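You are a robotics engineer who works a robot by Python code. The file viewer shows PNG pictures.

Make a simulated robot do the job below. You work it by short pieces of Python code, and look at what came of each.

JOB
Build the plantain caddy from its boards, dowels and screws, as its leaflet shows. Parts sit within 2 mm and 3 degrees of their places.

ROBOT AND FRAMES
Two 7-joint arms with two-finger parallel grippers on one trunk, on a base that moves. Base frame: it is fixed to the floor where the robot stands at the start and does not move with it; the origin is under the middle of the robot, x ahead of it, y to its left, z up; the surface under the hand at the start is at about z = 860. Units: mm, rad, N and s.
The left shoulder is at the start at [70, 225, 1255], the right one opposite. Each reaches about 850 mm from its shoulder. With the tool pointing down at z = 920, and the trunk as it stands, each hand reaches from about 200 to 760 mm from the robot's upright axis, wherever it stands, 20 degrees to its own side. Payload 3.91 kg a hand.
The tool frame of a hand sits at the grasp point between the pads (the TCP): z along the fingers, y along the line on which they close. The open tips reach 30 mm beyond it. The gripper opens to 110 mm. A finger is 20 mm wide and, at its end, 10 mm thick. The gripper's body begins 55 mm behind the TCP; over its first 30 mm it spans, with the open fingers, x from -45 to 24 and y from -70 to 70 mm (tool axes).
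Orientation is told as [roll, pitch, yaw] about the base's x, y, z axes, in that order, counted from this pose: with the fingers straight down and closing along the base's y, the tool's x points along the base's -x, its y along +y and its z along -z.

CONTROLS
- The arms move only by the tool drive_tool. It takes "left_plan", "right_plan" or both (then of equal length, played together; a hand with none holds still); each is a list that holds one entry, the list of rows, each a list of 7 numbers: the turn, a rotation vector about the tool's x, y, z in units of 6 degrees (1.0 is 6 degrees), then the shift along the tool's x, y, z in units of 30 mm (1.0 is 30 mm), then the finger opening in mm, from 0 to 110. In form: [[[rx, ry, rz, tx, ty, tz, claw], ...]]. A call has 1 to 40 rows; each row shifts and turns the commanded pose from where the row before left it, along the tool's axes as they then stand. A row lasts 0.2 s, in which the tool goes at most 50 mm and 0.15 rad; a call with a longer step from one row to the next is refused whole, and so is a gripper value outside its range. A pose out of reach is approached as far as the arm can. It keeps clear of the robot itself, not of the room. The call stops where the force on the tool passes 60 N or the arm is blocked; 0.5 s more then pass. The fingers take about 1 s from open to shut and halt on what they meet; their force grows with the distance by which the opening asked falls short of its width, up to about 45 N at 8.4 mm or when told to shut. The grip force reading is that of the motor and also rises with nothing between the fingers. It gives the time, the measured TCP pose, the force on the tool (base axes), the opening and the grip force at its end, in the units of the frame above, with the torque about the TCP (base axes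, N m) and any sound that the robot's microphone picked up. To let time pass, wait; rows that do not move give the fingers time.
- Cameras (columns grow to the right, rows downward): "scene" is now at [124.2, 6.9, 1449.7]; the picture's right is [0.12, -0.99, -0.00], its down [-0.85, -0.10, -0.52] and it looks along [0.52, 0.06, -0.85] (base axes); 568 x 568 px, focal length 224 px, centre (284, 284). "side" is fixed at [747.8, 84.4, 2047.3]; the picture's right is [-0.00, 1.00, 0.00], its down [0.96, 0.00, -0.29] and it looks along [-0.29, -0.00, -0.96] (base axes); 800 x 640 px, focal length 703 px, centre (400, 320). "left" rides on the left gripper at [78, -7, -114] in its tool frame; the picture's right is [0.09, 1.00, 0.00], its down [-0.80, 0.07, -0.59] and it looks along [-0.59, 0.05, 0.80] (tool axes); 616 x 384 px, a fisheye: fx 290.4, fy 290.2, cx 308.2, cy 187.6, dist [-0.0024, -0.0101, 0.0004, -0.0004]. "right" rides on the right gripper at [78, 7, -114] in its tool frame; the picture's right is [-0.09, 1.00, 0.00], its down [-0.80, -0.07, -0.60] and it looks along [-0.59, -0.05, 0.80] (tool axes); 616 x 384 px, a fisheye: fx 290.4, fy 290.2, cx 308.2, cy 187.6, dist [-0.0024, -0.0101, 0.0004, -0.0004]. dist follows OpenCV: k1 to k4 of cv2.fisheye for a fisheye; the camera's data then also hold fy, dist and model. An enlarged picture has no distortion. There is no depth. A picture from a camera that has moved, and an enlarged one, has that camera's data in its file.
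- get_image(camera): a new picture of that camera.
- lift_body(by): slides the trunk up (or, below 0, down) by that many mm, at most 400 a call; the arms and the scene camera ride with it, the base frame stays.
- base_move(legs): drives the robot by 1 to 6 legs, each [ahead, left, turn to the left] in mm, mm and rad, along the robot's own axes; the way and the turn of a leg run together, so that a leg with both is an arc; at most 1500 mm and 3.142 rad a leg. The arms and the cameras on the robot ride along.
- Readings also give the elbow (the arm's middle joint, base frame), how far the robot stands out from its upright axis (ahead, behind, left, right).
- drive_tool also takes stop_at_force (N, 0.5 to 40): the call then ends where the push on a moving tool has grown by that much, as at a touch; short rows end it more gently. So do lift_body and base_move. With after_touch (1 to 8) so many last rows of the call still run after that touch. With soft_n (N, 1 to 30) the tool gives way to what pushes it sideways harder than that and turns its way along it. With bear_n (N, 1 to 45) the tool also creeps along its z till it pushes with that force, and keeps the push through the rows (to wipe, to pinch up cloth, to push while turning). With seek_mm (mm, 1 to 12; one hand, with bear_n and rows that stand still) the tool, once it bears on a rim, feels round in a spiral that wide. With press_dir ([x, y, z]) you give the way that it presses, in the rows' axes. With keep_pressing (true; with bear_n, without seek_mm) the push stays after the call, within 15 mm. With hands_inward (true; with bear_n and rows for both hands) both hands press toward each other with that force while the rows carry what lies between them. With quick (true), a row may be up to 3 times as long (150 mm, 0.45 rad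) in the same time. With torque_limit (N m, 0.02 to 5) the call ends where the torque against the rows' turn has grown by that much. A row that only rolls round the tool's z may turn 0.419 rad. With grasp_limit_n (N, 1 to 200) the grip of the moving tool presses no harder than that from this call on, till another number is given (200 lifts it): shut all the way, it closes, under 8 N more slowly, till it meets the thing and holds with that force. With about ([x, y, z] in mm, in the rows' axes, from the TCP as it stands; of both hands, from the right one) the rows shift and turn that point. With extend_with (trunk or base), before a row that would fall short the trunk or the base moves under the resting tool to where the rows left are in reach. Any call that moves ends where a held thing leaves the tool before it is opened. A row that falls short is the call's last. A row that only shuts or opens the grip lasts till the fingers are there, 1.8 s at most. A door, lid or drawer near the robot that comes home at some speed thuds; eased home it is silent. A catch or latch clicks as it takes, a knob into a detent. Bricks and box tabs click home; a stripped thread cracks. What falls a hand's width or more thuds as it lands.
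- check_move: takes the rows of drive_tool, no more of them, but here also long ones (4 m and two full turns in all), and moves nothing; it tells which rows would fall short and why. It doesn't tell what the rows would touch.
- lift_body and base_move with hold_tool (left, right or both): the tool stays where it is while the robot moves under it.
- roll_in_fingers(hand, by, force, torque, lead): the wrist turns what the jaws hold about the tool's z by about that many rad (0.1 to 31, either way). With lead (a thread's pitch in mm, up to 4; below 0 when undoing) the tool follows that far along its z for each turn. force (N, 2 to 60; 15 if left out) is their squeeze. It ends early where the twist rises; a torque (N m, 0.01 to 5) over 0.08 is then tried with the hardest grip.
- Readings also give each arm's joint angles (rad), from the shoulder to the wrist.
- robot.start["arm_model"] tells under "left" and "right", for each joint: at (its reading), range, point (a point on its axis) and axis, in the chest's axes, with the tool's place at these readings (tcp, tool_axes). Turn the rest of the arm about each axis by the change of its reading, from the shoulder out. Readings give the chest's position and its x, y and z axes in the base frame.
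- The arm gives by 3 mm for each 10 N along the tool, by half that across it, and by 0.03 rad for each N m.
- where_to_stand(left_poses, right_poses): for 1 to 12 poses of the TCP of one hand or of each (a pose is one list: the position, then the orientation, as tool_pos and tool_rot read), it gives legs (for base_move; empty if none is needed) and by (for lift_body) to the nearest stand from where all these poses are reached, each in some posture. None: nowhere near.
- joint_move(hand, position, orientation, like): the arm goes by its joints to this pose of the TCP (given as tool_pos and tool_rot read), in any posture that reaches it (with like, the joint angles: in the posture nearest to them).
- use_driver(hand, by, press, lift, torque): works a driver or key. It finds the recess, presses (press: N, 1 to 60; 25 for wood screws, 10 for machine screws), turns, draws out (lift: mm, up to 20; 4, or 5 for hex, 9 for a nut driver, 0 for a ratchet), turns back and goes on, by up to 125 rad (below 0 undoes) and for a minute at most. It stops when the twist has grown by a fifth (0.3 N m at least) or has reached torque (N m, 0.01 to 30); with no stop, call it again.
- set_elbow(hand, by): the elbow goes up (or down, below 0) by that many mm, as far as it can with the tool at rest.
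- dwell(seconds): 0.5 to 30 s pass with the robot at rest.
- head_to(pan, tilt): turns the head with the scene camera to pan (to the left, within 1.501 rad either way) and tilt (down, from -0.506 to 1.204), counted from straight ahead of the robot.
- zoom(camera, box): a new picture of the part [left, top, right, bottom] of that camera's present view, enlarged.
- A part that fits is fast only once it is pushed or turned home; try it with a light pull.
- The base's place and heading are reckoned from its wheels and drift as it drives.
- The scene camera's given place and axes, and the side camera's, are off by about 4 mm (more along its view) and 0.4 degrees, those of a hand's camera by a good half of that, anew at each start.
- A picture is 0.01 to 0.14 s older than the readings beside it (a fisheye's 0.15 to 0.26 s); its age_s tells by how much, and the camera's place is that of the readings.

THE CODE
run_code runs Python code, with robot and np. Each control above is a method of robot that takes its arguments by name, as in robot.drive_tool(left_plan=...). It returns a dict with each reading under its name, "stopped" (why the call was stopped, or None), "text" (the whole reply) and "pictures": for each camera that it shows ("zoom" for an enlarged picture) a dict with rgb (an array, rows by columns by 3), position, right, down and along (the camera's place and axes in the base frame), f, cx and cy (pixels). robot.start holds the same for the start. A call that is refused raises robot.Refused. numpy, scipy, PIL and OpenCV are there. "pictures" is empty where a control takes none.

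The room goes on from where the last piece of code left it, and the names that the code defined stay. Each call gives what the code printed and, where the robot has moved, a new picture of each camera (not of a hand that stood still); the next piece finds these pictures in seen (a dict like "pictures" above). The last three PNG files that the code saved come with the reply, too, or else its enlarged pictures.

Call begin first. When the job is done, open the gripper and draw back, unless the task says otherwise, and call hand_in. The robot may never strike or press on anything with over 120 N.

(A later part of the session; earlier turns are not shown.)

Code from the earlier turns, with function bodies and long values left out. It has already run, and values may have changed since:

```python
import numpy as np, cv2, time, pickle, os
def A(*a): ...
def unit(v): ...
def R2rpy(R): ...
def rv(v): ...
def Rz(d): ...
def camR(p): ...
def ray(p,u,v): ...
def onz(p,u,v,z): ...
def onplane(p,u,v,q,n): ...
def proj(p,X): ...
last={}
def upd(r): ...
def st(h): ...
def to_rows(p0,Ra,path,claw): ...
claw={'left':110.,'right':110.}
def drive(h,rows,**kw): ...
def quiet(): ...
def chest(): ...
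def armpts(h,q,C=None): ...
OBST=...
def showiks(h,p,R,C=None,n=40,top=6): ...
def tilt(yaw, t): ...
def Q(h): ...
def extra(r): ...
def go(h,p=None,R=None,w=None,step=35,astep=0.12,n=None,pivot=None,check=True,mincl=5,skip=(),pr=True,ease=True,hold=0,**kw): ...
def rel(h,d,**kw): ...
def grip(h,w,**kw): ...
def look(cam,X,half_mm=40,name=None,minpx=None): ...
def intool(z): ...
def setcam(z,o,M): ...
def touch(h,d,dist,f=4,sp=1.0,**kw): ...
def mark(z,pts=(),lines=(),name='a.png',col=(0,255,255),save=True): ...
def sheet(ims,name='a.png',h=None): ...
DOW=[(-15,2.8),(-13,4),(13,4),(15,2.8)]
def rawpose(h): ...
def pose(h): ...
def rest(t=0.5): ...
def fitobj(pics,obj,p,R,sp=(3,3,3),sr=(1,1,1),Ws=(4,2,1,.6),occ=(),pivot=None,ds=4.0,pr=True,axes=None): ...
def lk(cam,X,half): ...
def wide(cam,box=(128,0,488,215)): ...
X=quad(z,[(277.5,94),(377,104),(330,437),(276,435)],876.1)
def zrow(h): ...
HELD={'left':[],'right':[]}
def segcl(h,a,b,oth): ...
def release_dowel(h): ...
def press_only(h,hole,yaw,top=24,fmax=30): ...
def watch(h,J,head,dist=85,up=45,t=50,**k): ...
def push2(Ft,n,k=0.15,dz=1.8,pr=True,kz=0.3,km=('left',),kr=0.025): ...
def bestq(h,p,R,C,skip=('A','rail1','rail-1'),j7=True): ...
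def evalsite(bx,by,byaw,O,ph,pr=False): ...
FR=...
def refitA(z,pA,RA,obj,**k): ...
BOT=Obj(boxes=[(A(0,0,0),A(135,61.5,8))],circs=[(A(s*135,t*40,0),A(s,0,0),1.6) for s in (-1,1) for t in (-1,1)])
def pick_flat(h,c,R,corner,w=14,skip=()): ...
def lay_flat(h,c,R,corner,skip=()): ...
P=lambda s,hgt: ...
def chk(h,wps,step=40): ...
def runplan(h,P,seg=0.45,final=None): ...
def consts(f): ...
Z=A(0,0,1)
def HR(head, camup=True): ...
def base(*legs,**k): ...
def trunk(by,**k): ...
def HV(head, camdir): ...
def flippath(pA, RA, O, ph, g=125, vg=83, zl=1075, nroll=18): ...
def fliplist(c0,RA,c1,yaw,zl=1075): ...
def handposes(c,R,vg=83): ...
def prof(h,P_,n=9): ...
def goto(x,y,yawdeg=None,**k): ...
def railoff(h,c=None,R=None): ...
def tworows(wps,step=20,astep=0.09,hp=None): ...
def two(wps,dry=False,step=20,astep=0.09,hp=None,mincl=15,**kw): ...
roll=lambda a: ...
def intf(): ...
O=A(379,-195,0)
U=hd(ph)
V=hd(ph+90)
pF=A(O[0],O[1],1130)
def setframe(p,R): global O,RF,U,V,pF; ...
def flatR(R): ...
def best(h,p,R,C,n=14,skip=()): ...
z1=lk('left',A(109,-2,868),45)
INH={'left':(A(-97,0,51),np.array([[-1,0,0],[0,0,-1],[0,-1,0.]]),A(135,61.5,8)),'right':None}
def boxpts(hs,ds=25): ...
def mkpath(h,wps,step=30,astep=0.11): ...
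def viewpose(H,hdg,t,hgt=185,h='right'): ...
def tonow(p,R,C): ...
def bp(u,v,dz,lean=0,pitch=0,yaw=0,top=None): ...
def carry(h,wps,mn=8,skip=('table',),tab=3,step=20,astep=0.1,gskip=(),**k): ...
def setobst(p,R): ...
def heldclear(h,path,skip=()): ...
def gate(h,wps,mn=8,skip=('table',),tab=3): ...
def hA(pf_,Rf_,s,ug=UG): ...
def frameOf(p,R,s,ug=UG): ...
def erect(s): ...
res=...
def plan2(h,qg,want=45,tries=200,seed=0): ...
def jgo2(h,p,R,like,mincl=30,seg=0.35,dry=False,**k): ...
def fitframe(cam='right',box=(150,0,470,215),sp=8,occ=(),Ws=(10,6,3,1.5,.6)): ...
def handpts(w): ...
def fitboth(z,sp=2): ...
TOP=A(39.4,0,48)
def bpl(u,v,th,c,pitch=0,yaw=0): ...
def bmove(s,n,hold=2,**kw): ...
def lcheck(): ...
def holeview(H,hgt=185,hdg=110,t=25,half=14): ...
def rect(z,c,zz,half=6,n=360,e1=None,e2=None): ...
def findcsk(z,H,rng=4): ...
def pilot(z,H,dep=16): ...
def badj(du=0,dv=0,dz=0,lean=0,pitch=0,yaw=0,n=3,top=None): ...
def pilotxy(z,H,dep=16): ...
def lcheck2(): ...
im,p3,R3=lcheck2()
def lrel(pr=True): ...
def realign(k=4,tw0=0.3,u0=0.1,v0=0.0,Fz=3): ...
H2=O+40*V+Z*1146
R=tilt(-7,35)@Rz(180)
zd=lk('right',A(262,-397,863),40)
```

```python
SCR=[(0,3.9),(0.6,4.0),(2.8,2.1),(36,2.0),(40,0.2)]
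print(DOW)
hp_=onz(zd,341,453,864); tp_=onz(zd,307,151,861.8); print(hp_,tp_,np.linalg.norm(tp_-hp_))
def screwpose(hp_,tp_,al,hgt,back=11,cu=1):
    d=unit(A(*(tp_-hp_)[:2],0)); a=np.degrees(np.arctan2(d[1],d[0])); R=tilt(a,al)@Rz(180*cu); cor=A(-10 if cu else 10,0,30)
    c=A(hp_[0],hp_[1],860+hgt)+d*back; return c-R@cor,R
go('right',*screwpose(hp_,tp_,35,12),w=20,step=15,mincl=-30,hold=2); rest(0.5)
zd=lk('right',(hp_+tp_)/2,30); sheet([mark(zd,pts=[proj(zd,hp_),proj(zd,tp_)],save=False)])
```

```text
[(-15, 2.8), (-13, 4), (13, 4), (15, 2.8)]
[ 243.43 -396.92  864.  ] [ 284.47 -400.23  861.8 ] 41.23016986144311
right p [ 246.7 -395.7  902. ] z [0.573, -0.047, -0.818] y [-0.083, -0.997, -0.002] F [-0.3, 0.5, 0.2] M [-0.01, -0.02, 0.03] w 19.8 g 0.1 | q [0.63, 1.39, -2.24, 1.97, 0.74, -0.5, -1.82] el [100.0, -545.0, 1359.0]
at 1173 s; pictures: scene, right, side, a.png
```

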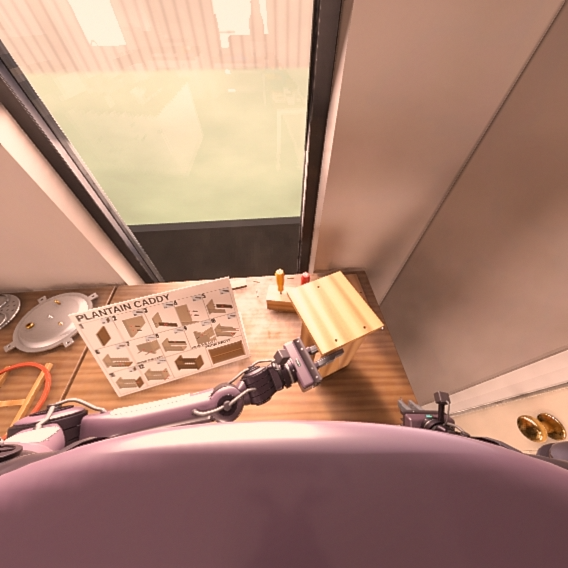

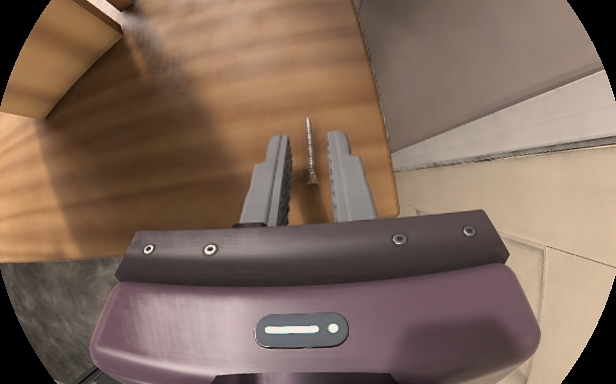

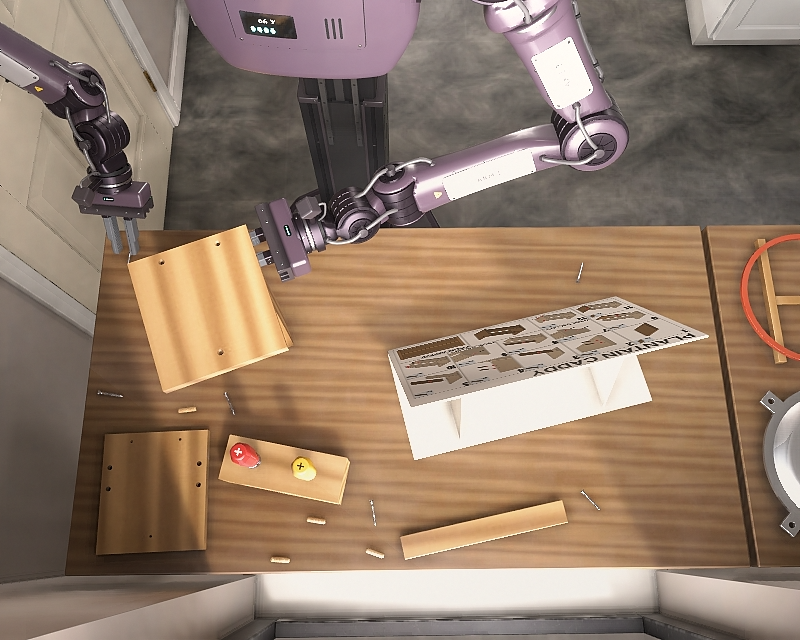

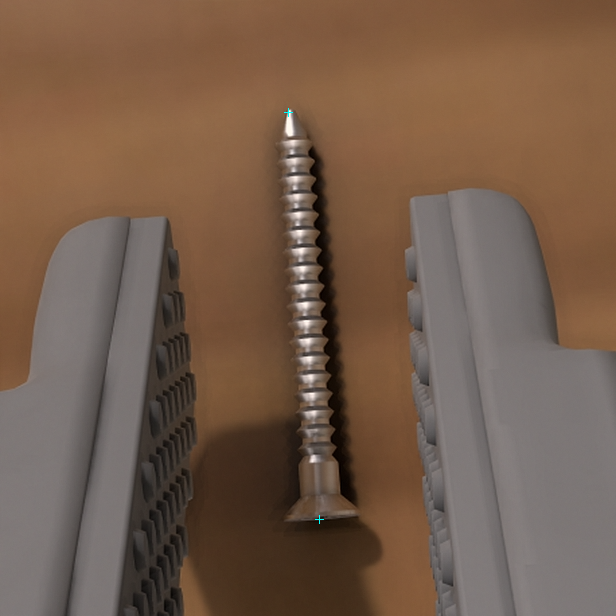

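```python
def grabscrew(h,hp_,tp_,al=35,back=11,cu=1):
    go(h,*screwpose(hp_,tp_,al,3.5,back,cu),w=16,step=6,mincl=-40,hold=1,pr=False)
    r=touch(h,[0,0,-1],8,f=2.5,sp=0.6); assert r['stopped']; rest(); F=last[h+'_force'][2]; rel(h,[0,0,0.3+max(F,0)*0.2],pr=False,hold=1); st(h)
    grip(h,0); rest(); st(h)
    zg=lk(h,(hp_+tp_)/2,30); return zg
zg=grabscrew('right',hp_,tp_); 
rel('right',[0,0,30],step=8); rest(); p,R=pose('right'); zh=lk('right',(hp_+tp_)/2+Z*30,30)
sheet([mark(zg,pts=[proj(zg,hp_),proj(zg,tp_)],save=False),zh])
```

```text
>> stopped in row 10 (right hand): the force on the tool changed by as much as was asked; the commanded pose now lies on the row's line, as far along as the tool got
right p [ 246.9 -397.6  890.9] z [0.574, -0.041, -0.818] y [-0.075, -0.997, -0.002] F [0.4, 0.5, -0.1] M [0.0, 0.02, 0.05] w 15.8 g 0.1 | q [0.56, 1.36, -2.17, 1.92, 0.73, -0.49, -1.81] el [103.0, -541.0, 1351.0] 
right p [ 245.7 -397.5  889.2] z [0.571, -0.045, -0.82] y [-0.076, -0.997, 0.002] F [-0.1, 0.4, 0.1] M [-0.01, -0.03, 0.01] w 2.2 g 45.1 | q [0.56, 1.36, -2.17, 1.92, 0.73, -0.5, -1.81] el [103.0, -541.0, 1351.0] 
right p [ 247.1 -396.2  921.5] z [0.573, -0.046, -0.818] y [-0.075, -0.997, 0.003] F [-0.5, 0.5, 0.2] M [-0.05, 0.01, 0.0] w 2.2 g 44.8 | q [0.58, 1.47, -2.15, 2.04, 0.7, -0.49, -1.86] el [86.0, -548.0, 1378.0]
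at 1181 s; pictures: scene, right, side, a.png
```

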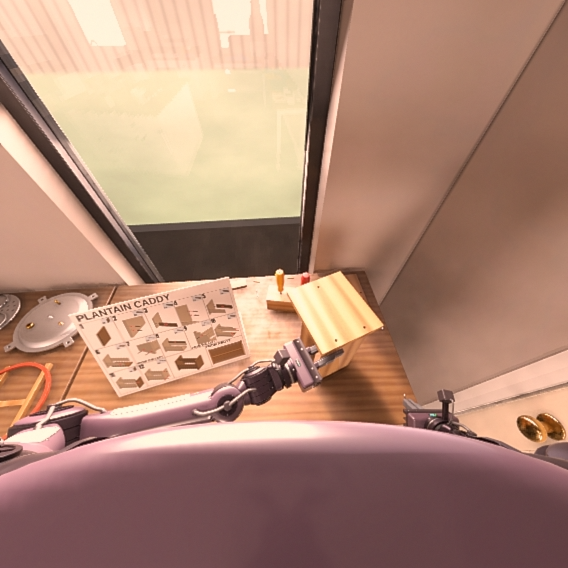

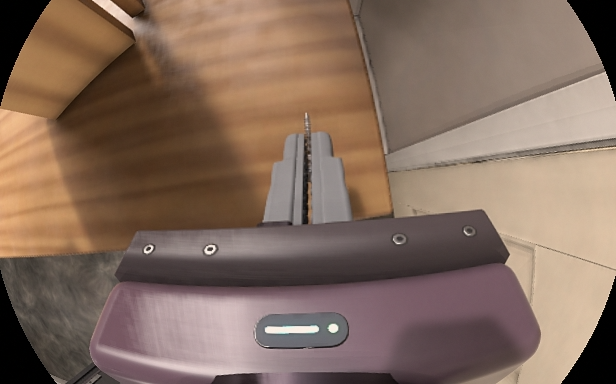

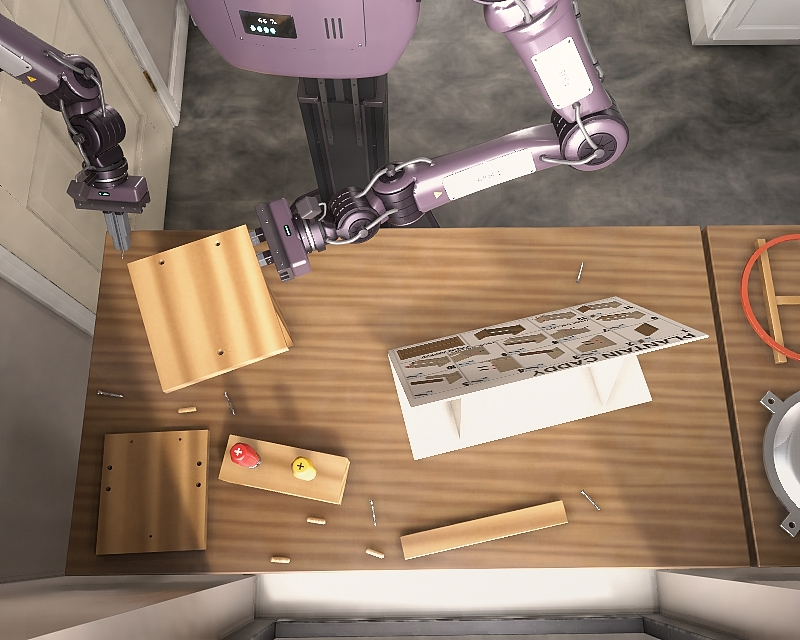

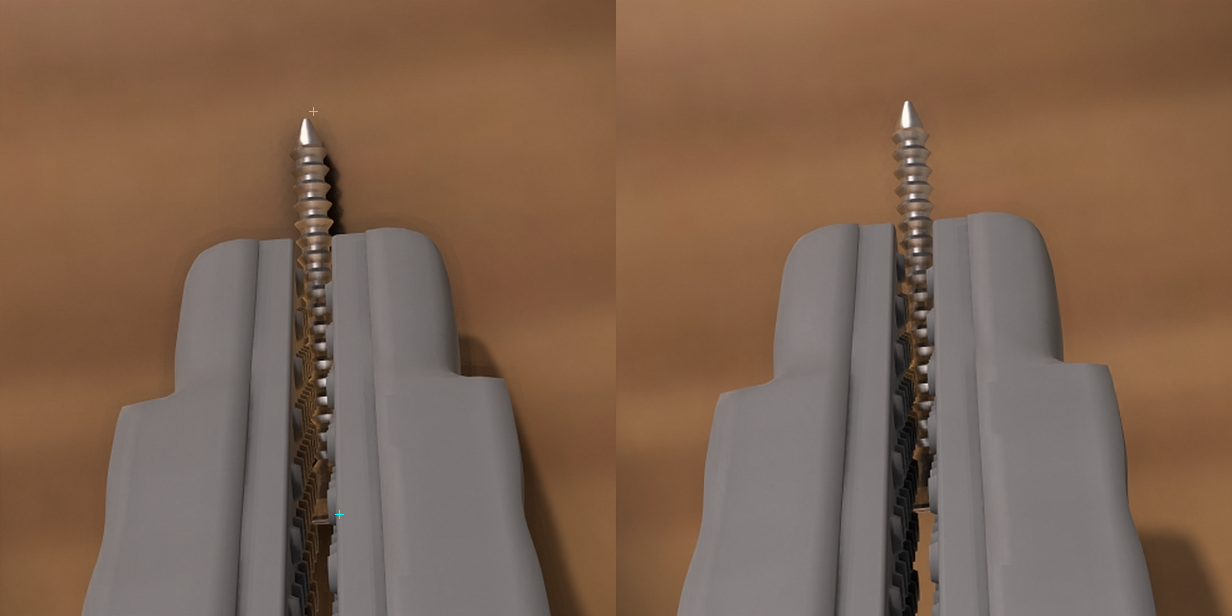

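```python
def inhandscrew(zg,tip_px,al=35,cu=1,gap=0.4):
    c=intool(zg); s=1 if cu else -1; up=A(s*np.sin(np.radians(al)),0,-np.cos(np.radians(al))); q0=A(-10*s,0,30)-gap*up
    tT=onplane(c,*tip_px,q0+1.9*up,up); fw=A(s*np.cos(np.radians(al)),0,np.sin(np.radians(al))); dT=unit(fw-up*np.tan(np.radians(3.0))); return tT,dT
tT,dT=inhandscrew(zg,(305,118)); print(tT,dT,tT-41*dT, 'check y=0 plane',onplane(intool(zg),305,118,A(0,0,0),A(0,1,0)))
def insRot(hdg,dT):
    al=np.degrees(np.arctan2(dT[0],dT[2])); return tilt(hdg,al)
print(insRot(90,dT)@dT)
C=chest()
for hdg in (70,85,100,111,125):
    R=insRot(hdg,dT); print(hdg); showiks('right',H2+Z*15-R@tT,R,n=24,top=2)
```

```text
[15.66 -0.33 46.14] [0.79 0.   0.62] [-16.65  -0.33  20.89] check y=0 plane [18.83  0.   38.1 ]
[-0. -0. -1.]
70
  q [-0.23, 0.88, 0.31, 2.45, -1.35, 0.09, 0.97] mg 0.06 el [47.0, -486.0, 1237.0] (77, 'A16') 56
  q [2.31, -0.11, 2.52, 2.45, 1.42, 0.07, 1.51] mg 0.04 el [318.0, -245.0, 1613.0] (77, 'A16') 56
85
  q [0.02, 1.16, -0.01, 2.3, -1.21, 0.35, 0.83] mg 0.21 el [90.0, -528.0, 1303.0] (62, 'wallR5') 83
  q [1.86, 1.53, -2.07, 2.34, -0.71, 0.47, 0.95] mg 0.17 el [97.0, -554.0, 1423.0] (36, 'wallR5') 83
100
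  q [1.81, 1.35, -2.0, 2.18, -0.8, 0.66, 0.77] mg 0.33 el [150.0, -546.0, 1435.0] (44, 'wallR5') 110
  q [-0.84, 1.9, 0.56, 2.2, -0.57, 0.71, 0.85] mg 0.31 el [158.0, -539.0, 1482.0] (50, 'A18') 110
111
  q [1.85, 1.2, -2.04, 2.07, -0.87, 0.8, 0.62] mg 0.44 el [191.0, -533.0, 1450.0] (50, 'A18') 128
  q [-0.85, 2.1, 0.52, 2.1, -0.48, 0.87, 0.77] mg 0.31 el [200.0, -515.0, 1517.0] (50, 'A18') 128
125
  q [1.99, 0.97, -2.23, 1.94, -0.85, 0.98, 0.45] mg 0.33 el [242.0, -501.0, 1488.0] (47, 'A18') 151
  q [1.43, 1.02, -1.5, 1.87, -1.35, 0.81, 0.25] mg 0.12 el [241.0, -509.0, 1400.0] (47, 'A18') 151
at 1181 s; pictures: none, as the robot has not moved
```

```python
def runplan(h,P_,seg=0.35,final=None):
    a=Q(h)
    for j,b in enumerate(P_):
        n=max(1,int(np.ceil(np.abs(b-a)[:6].max()/seg)))
        for k in range(1,n+1):
            q=a+(b-a)*k/n; pts,p,R=armpts(h,q)
            if final is not None and j==len(P_)-1 and k==n: p,R=final
            r=robot.joint_move(hand=h,position=[float(x) for x in p],orientation=[float(x) for x in R2rpy(R)],like=[float(x) for x in q]); upd(r); extra(r)
            d=np.linalg.norm(np.array(last[h+'_elbow'])-pts[3]); d2=np.abs(Q(h)-q)[3:].max()
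            if r['stopped'] or d>90 or d2>0.6 or 'thud' in r['text']: st(h); raise RuntimeError('off plan %.0f %.2f'%(d,d2))
        a=b
    st(h)
HELD['right']=[(tT,6)]
Ri=insRot(111,dT); pv=H2+Z*80-150*V-Ri@tT; print(pv)
rel('right',[0,0,60],pr=False)
jgo2('right',pv,Ri,A(1.9,1.3,-2.04,2.0,-0.9,0.9,0.6),dry=True,want=50)
```

```text
[ 424.74 -326.65 1266.75]
plan (36.09443548195418, 'wallR5') cap 35 [[1.64, 1.38, -2.29, 1.67, -0.76, 0.6, -0.41], [2.11, 1.12, -2.21, 1.61, -1.42, 1.13, -0.0]]
   [244, -397, 981] el [54, -553, 1433] 37 wallR5
   [289, -363, 956] el [69, -554, 1416] 36 wallR5
   [321, -353, 951] el [91, -554, 1408] 36 wallR5
   [349, -366, 973] el [116, -552, 1410] 38 wallR5
   [376, -391, 1028] el [140, -550, 1424] 40 wallR5
   [376, -391, 1028] el [140, -550, 1424] 40 wallR5
   [397, -373, 1080] el [159, -546, 1436] 44 wallR5
   [412, -357, 1137] el [176, -540, 1453] 47 A20
   [421, -342, 1200] el [189, -533, 1473] 36 A26
   [425, -327, 1267] el [199, -525, 1496] 65 wallR5
at 1182 s; pictures: scene, right, left, side
```

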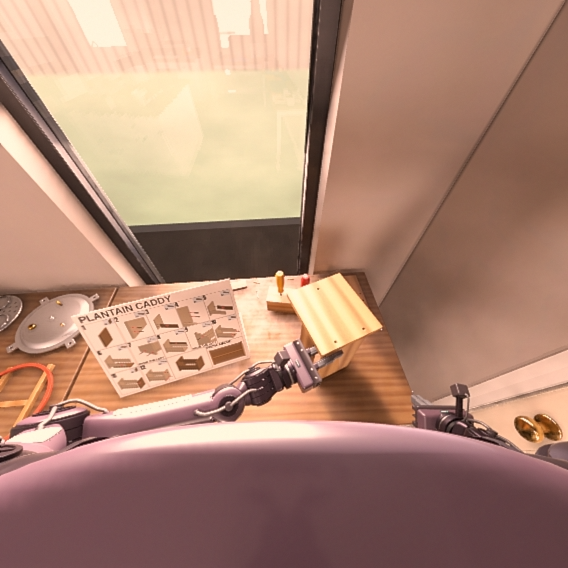

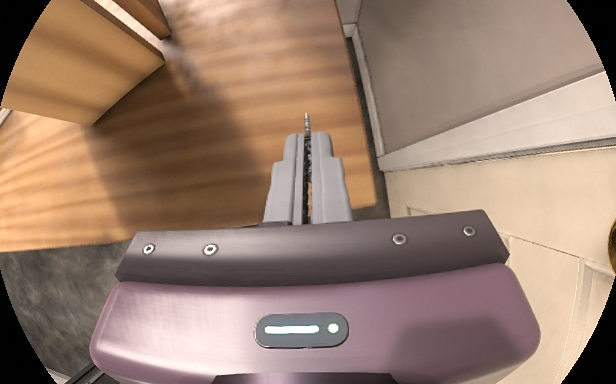

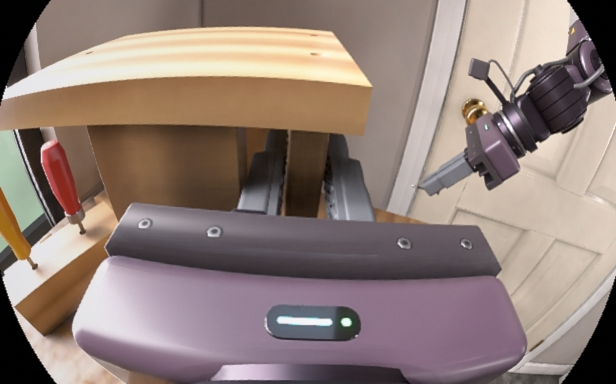

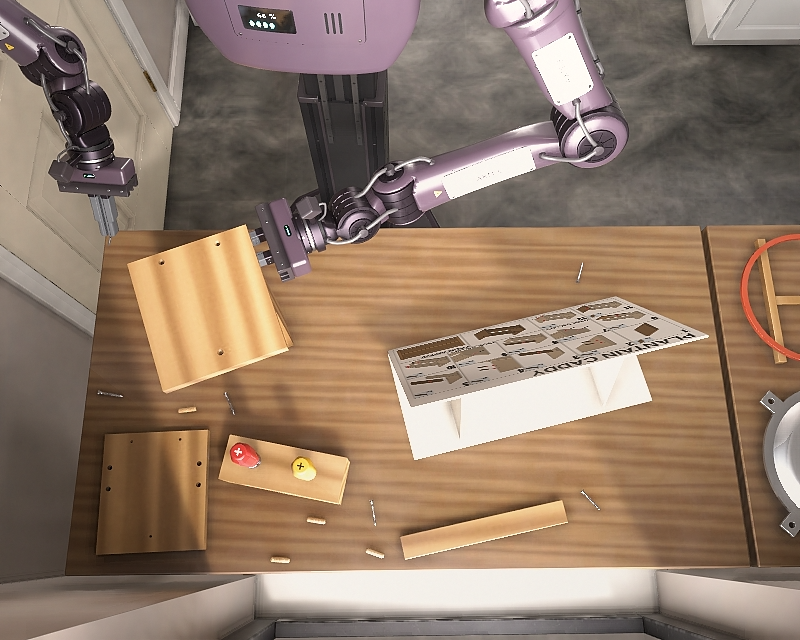

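```python
jgo2('right',pv,Ri,A(1.9,1.3,-2.04,2.0,-0.9,0.9,0.6),want=50,mincl=34)
go('right',H2+Z*50-Ri@tT,Ri,pr=False,mincl=15); go('right',H2+Z*12-Ri@tT,Ri,step=12,hold=2,mincl=15); rest(0.6); print(last['chest position'])
t,f,tw,p3,R3=lrel(); setframe(A(p3[0],p3[1],1130),flatR(R3)); H1=O-40*V+Z*1146; H2=O+40*V+Z*1146
zr=lk('right',H2+Z*12,28); zl=lk('left',H2+Z*6,16); zc=look('scene',H2+Z*15,40); p,R=pose('right'); T_=p+R@tT
sheet([mark(z,pts=[proj(z,T_),proj(z,H2)],save=False) for z in (zr,zl,zc)],h=600)
```

```text
plan (36.09443548195418, 'wallR5') cap 35 [[1.64, 1.38, -2.29, 1.67, -0.76, 0.6, -0.41], [2.11, 1.12, -2.21, 1.61, -1.42, 1.13, -0.0]]
right p [ 425.4 -325.2 1268.3] z [-0.285, 0.734, -0.616] y [-0.932, -0.362, 0.001] F [0.3, 0.4, 0.3] M [0.0, -0.05, 0.02] w 2.3 g 45.0 | q [2.13, 1.14, -2.26, 1.64, -1.36, 1.12, 0.02] el [196.0, -525.0, 1507.0] 
right p [ 369.5 -184.8 1198.3] z [-0.28, 0.737, -0.615] y [-0.935, -0.355, 0.001] F [0.4, -0.2, 0.3] M [0.02, -0.04, 0.0] w 2.3 g 45.0 | q [1.84, 1.19, -2.1, 2.07, -0.81, 0.76, 0.6] el [196.0, -534.0, 1468.0] 
[35.1, -25.1, 1443.6]
L top [1.72 0.16 1.37] foot [ 2.24 -1.22] twist 0.61 | frame [ 374.62 -198.71 1129.92] 20.82 F [0.2, 0.3, 0.0]
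at 1195 s; pictures: scene, right, side, a.png
```

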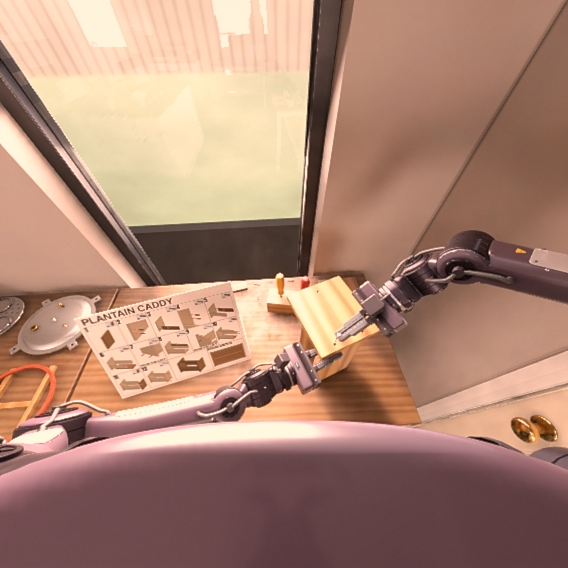

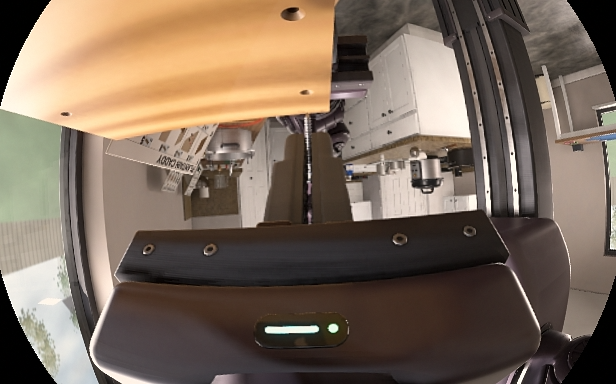

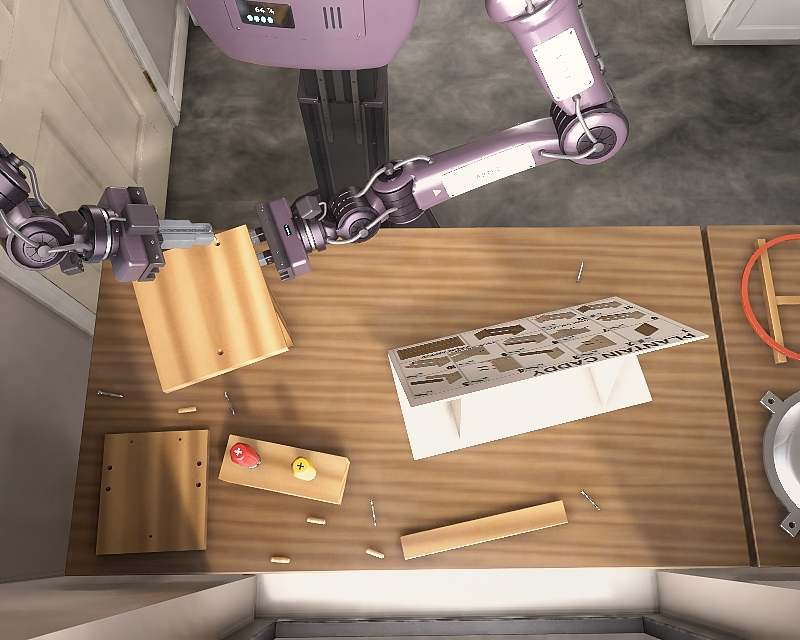

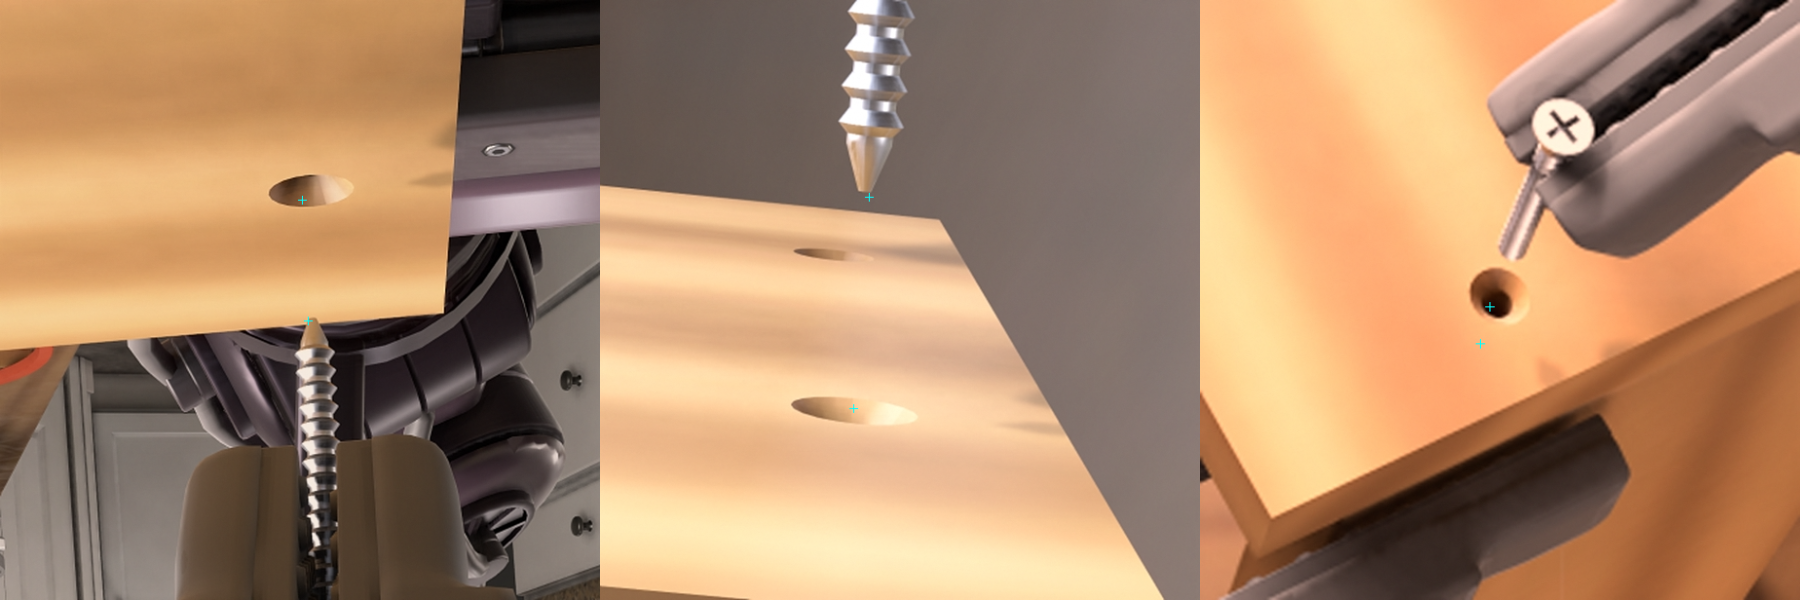

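```python
def anch(z,H,px):
    d=unit(ray(z,*px)); e=(H-z['position']); e=e-d*(e@d); return setcam(z,z['position']+e,camR(z))
def tri3(obs):
    M=np.zeros((3,3)); b=np.zeros(3)
    for z,px,w in obs:
        d=unit(ray(z,*px)); Pm=(np.eye(3)-np.outer(d,d))*w; M+=Pm; b+=Pm@z['position']
    X=np.linalg.solve(M,b); return X,[round(float(np.linalg.norm(np.cross(X-z['position'],unit(ray(z,*px))))),2) for z,px,w in obs]
sc=lambda z,u,v:(u*z['rgb'].shape[0]/600,v*z['rgb'].shape[0]/600)
ar=anch(zr,H2,sc(zr,311,190)); al_=anch(zl,H2,sc(zl,254,411)); ac=anch(zc,H2,sc(zc,299,296))
X,res=tri3([(ar,sc(zr,312,318),1),(al_,sc(zl,265,191),1),(ac,sc(zc,313,258),0.5)]); UVZ=np.array([U,V,Z]); print('tip',UVZ@(X-H2),res)
X2,res=tri3([(ar,sc(zr,312,318),1),(al_,sc(zl,265,191),1)]); print('tip (hands)',UVZ@(X2-H2),res)
Hd=onz(ac,*sc(zc,363,128),X[2]+41); print('head',UVZ@(Hd-H2))
print('hole by right cam',UVZ@(onz(zr,*sc(zr,311,190),1146)-H2),' model tip',UVZ@(T_-H2))
```

```text
Traceback (most recent call last):
  File "code170", line 9, in <module>
    ar=anch(zr,H2,sc(zr,311,190)); al_=anch(zl,H2,sc(zl,254,411)); ac=anch(zc,H2,sc(zc,299,296))
  File "code170", line 2, in anch
    d=unit(ray(z,*px)); e=(H-z['position']); e=e-d*(e@d); return setcam(z,z['position']+e,camR(z))
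                                                    ~^~
ValueError: matmul: Input operand 1 has a mismatch in its core dimension 0, with gufunc signature (n?,k),(k,m?)->(n?,m?) (size 2 is different from 3)
at 1195 s; pictures: none, as the robot has not moved
```

```python
def rdir(z,px):
    r=ray(z,*px); return unit(np.array(r[1])) if isinstance(r,tuple) else unit(r)
print(ray(zr,300,300))
def anch(z,H,px):
    d=rdir(z,px); e=(H-z['position']); e=e-d*(e@d); return setcam(z,z['position']+e,camR(z))
def tri3(obs):
    M=np.zeros((3,3)); b=np.zeros(3)
    for z,px,w in obs:
        d=rdir(z,px); Pm=(np.eye(3)-np.outer(d,d))*w; M+=Pm; b+=Pm@z['position']
    X=np.linalg.solve(M,b); return X,[round(float(np.linalg.norm(np.cross(X-z['position'],rdir(z,px)))),2) for z,px,w in obs]
ar=anch(zr,H2,sc(zr,311,190)); al_=anch(zl,H2,sc(zl,254,411)); ac=anch(zc,H2,sc(zc,299,296))
X,res=tri3([(ar,sc(zr,312,318),1),(al_,sc(zl,265,191),1),(ac,sc(zc,313,258),0.5)]); UVZ=np.array([U,V,Z]); print('tip',UVZ@(X-H2),res)
X2,res=tri3([(ar,sc(zr,312,318),1),(al_,sc(zl,265,191),1)]); print('tip (hands)',UVZ@(X2-H2),res)
Hd=onz(ac,*sc(zc,363,128),X[2]+41); print('head',UVZ@(Hd-H2))
print('hole by right cam',UVZ@(onz(zr,*sc(zr,311,190),1146)-H2),' model tip',UVZ@(T_-H2))
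```

```text
(array([ 413.26, -317.95, 1207.2 ]), array([-0.3 ,  0.91, -0.3 ]))
tip [ 0.65  0.35 12.57] [0.24, 0.11, 0.46]
tip (hands) [ 0.78  1.07 12.52] [0.07, 0.07]
head [ 0.17  1.56 53.57]
hole by right cam [-0.92 -2.54  0.  ]  model tip [ 0.39  0.63 12.06]
at 1195 s; pictures: none, as the robot has not moved
```

```python
def radj(h,pt,du=0,dv=0,dz=0,w=(0,0,0),n=3,hold=3,**kw):
    p,R=rawpose(h); T=p+R@pt; path=[]
    for t in np.linspace(0,1,n+1)[1:]:
        d=rv(t*np.radians(w[0]*U+w[1]*V+w[2]*Z)); path.append((T+t*(du*U+dv*V+dz*Z)+d@(p-T),d@R))
    return drive(h,to_rows(p,R,path,claw[h])+[zrow(h)]*hold,**kw)
def three(H,hz=6,cams=('right','left','scene'),h='right',pt=None):
    zz=[lk(c,H+Z*hz,{'right':18,'left':14,'scene':36}[c]) if c!='scene' else look(c,H+Z*15,36) for c in cams]; return zz
radj('right',tT,-0.7,-0.4,-10.5,w=(1.5,0,0),n=5); rest(0.5)
zz=three(H2); sheet(zz,h=600)
```

```text
at 1198 s; pictures: scene, right, side, a.png
```

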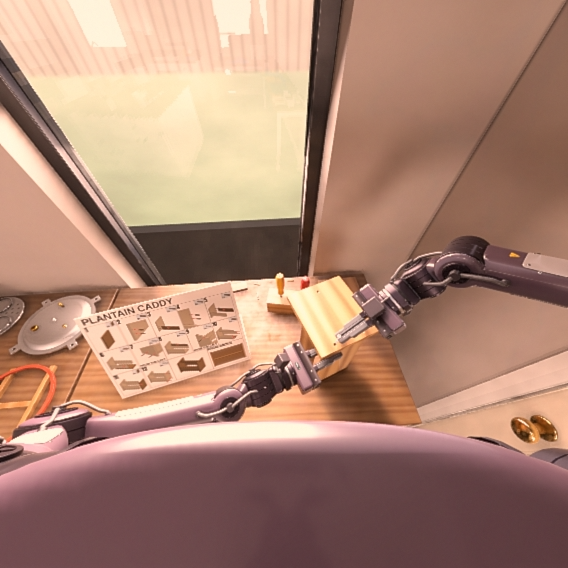

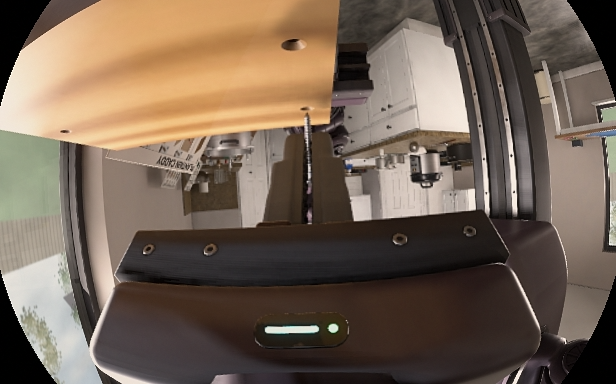

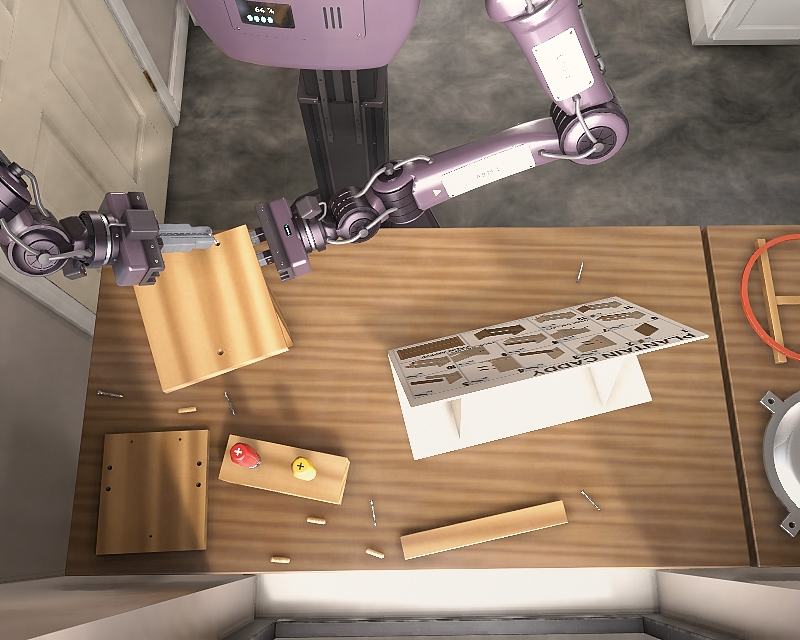

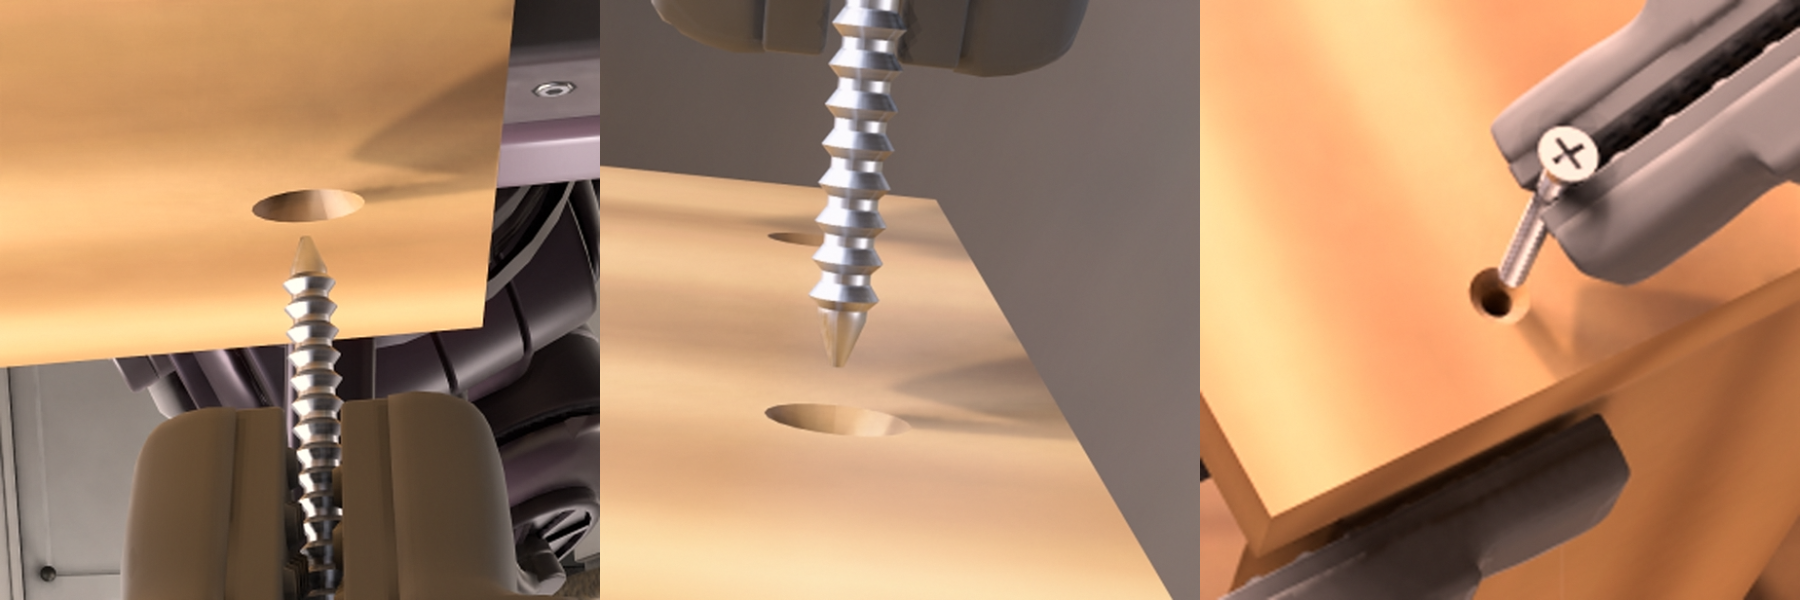

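```python
def tipoff(zz,H,holes,tips,head=None,w=(1,1,0.5)):
    a=[anch(z,H,sc(z,*h_)) for z,h_ in zip(zz,holes)]; UVZ=np.array([U,V,Z])
    X,res=tri3([(a[i],sc(zz[i],*tips[i]),w[i]) for i in range(len(zz)) if tips[i]]); print('tip',UVZ@(X-H),res)
    if len(zz)>2: X2,res=tri3([(a[i],sc(zz[i],*tips[i]),1) for i in range(2)]); print('tip (first two)',UVZ@(X2-H),res)
    if head: print('head',UVZ@(onz(a[-1],*sc(zz[-1],*head),X[2]+41)-H))
    return UVZ@(X-H)
e=tipoff(zz,H2,[(308,206),(238,419),(299,296)],[(305,236),(238,367),(313,285)],head=(368,154)); quiet()
```

```text
tip [ 0.2  -1.55  2.53] [0.2, 0.11, 0.36]
tip (first two) [ 0.3  -0.99  2.51] [0.05, 0.05]
head [ 0.1  -1.41 43.53]
at 1198 s; pictures: q.png
```

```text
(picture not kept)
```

```python
radj('right',tT,-0.2,1.2,-2.5,n=3); rest(0.4); z0=three(H2,cams=('right','scene'))
for i in range(5):
    radj('right',tT,0,0,-2.1,n=2,hold=2); F=np.array(last['right_force']); print(i,last['right_tool_pos'],np.round(UVZ@F,1))
    if np.linalg.norm(F)>3: break
rest(0.5); print(UVZ@np.array(last['right_mean force'])); z1=three(H2,cams=('left','scene')); lrel(); sheet(z0+z1,h=450)
```

```text
Traceback (most recent call last):
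  File "code174", line 1, in <module>
    radj('right',tT,-0.2,1.2,-2.5,n=3); rest(0.4); z0=three(H2,cams=('right','scene'))
                                        ~~~~^^^^^
  File "code32", line 15, in rest
    def rest(t=0.5): upd(robot.dwell(seconds=t))
                         ~~~~~~~~~~~^^^^^^^^^^^
Refused: 0.4 is not a number from 0.5 to 30
at 1199 s; pictures: scene, side
```

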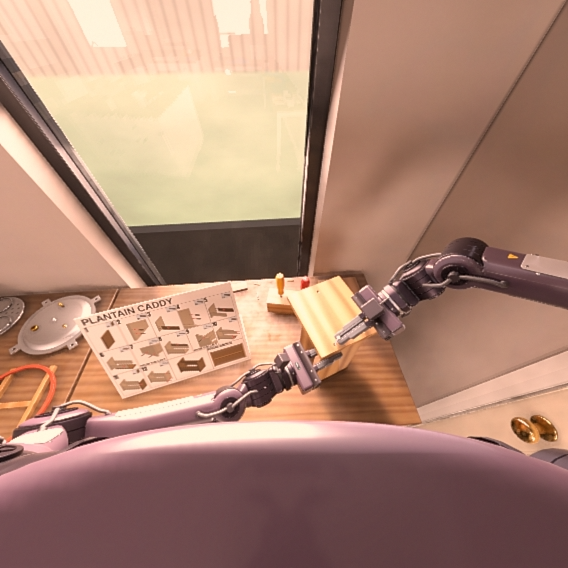

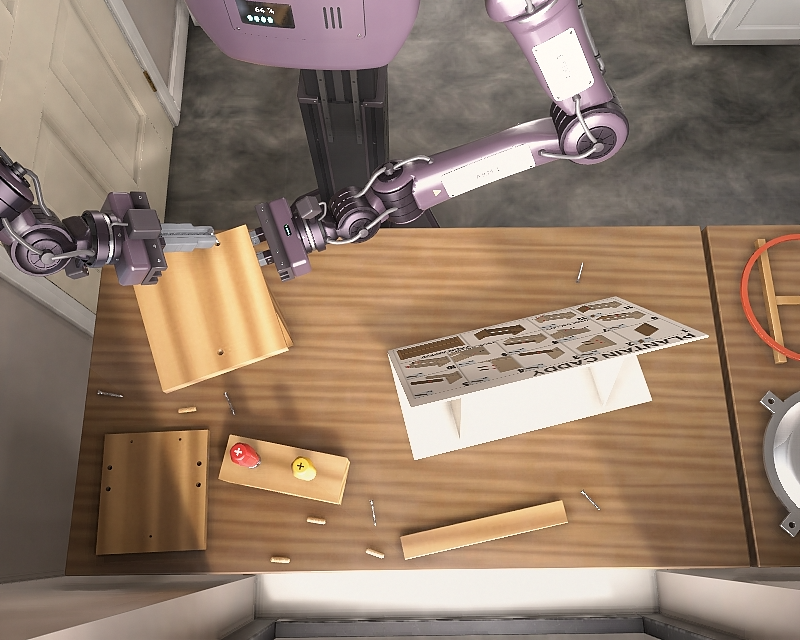

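```python
rest(); z0=three(H2,cams=('right','scene'))
for i in range(5):
    radj('right',tT,0,0,-2.1,n=2,hold=2); F=np.array(last['right_force']); print(i,last['right_tool_pos'],np.round(UVZ@F,1))
    if np.linalg.norm(F)>3: break
rest(0.5); print(UVZ@np.array(last['right_mean force'])); z1=three(H2,cams=('left','scene')); lrel(); sheet(z0+z1,h=450)
```

```text
0 [370.1, -186.5, 1183.1] [-0.5  0.4  0.4]
1 [369.3, -187.0, 1181.7] [-0.1 -0.1  0.3]
2 [370.1, -186.6, 1179.3] [-0.7 -0.7  0.9]
3 [370.3, -187.8, 1176.8] [0.8 0.6 0.7]
4 [370.9, -188.5, 1174.9] [-0.5 -0.1  0.6]
[0.11 0.34 0.1 ]
L top [ 1.83 -0.18  1.31] foot [ 2.4  -1.55] twist 0.72 | frame [ 374.43 -198.52 1129.81] 20.70 F [-0.5, 0.0, -0.7]
at 1204 s; pictures: scene, right, side, a.png
```

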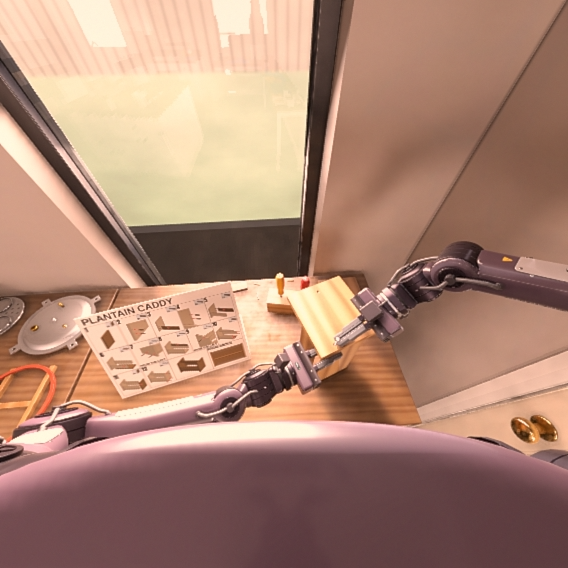

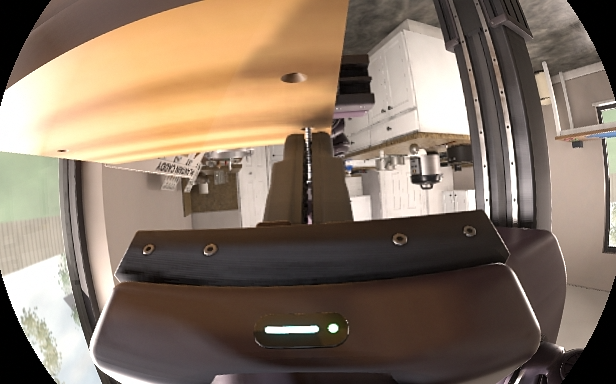

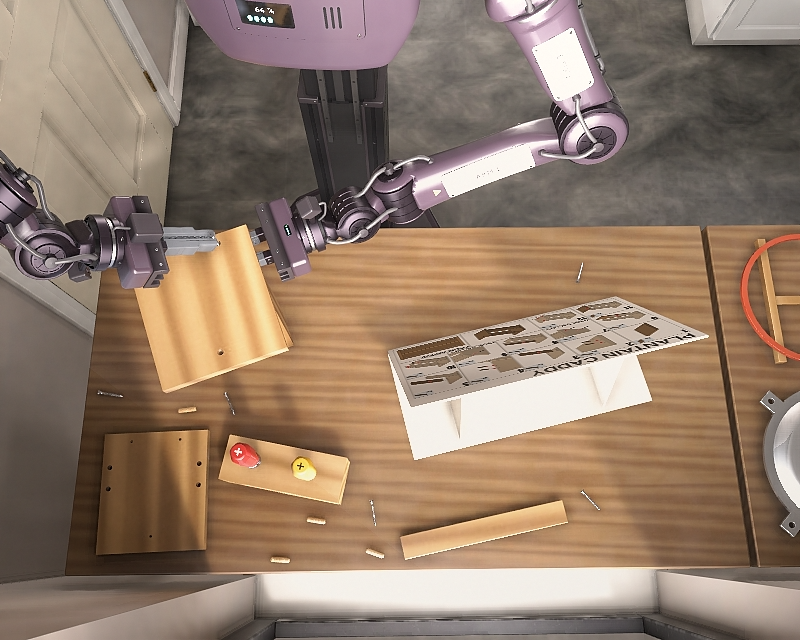

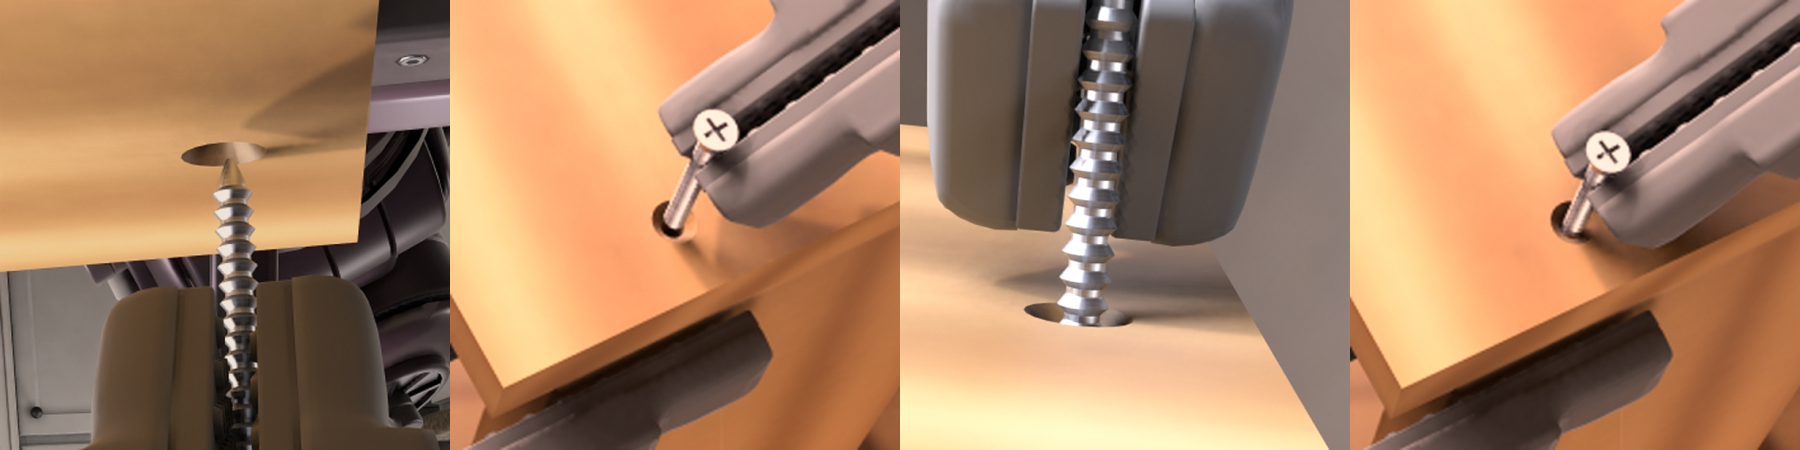

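```python
radj('right',tT,0,0,-2.0,n=2,hold=2); print(last['right_force'])
grip('right',6.5); rest(0.6); z0=three(H2,cams=('left','scene')); grip('right',18); rest(0.6); HELD['right']=[]
p,R=pose('right'); go('right',p-25*V+Z*12,R,step=8,check=False,hold=1); rest(); 
z1=[lk('right',H2+Z*12,22),look('scene',H2+Z*15,36)]; sheet(z0+z1,h=450)
```

```text
[-1.4, 0.5, -0.7]
right p [ 380.3 -211.  1184.5] z [-0.285, 0.752, -0.594] y [-0.934, -0.356, -0.002] F [-0.2, 0.4, 0.2] M [0.03, 0.02, -0.01] w 17.9 g 0.1 | q [1.82, 1.2, -2.14, 1.98, -0.83, 0.82, 0.49] el [194.0, -530.0, 1468.0]
at 1210 s; pictures: scene, right, side, a.png
```

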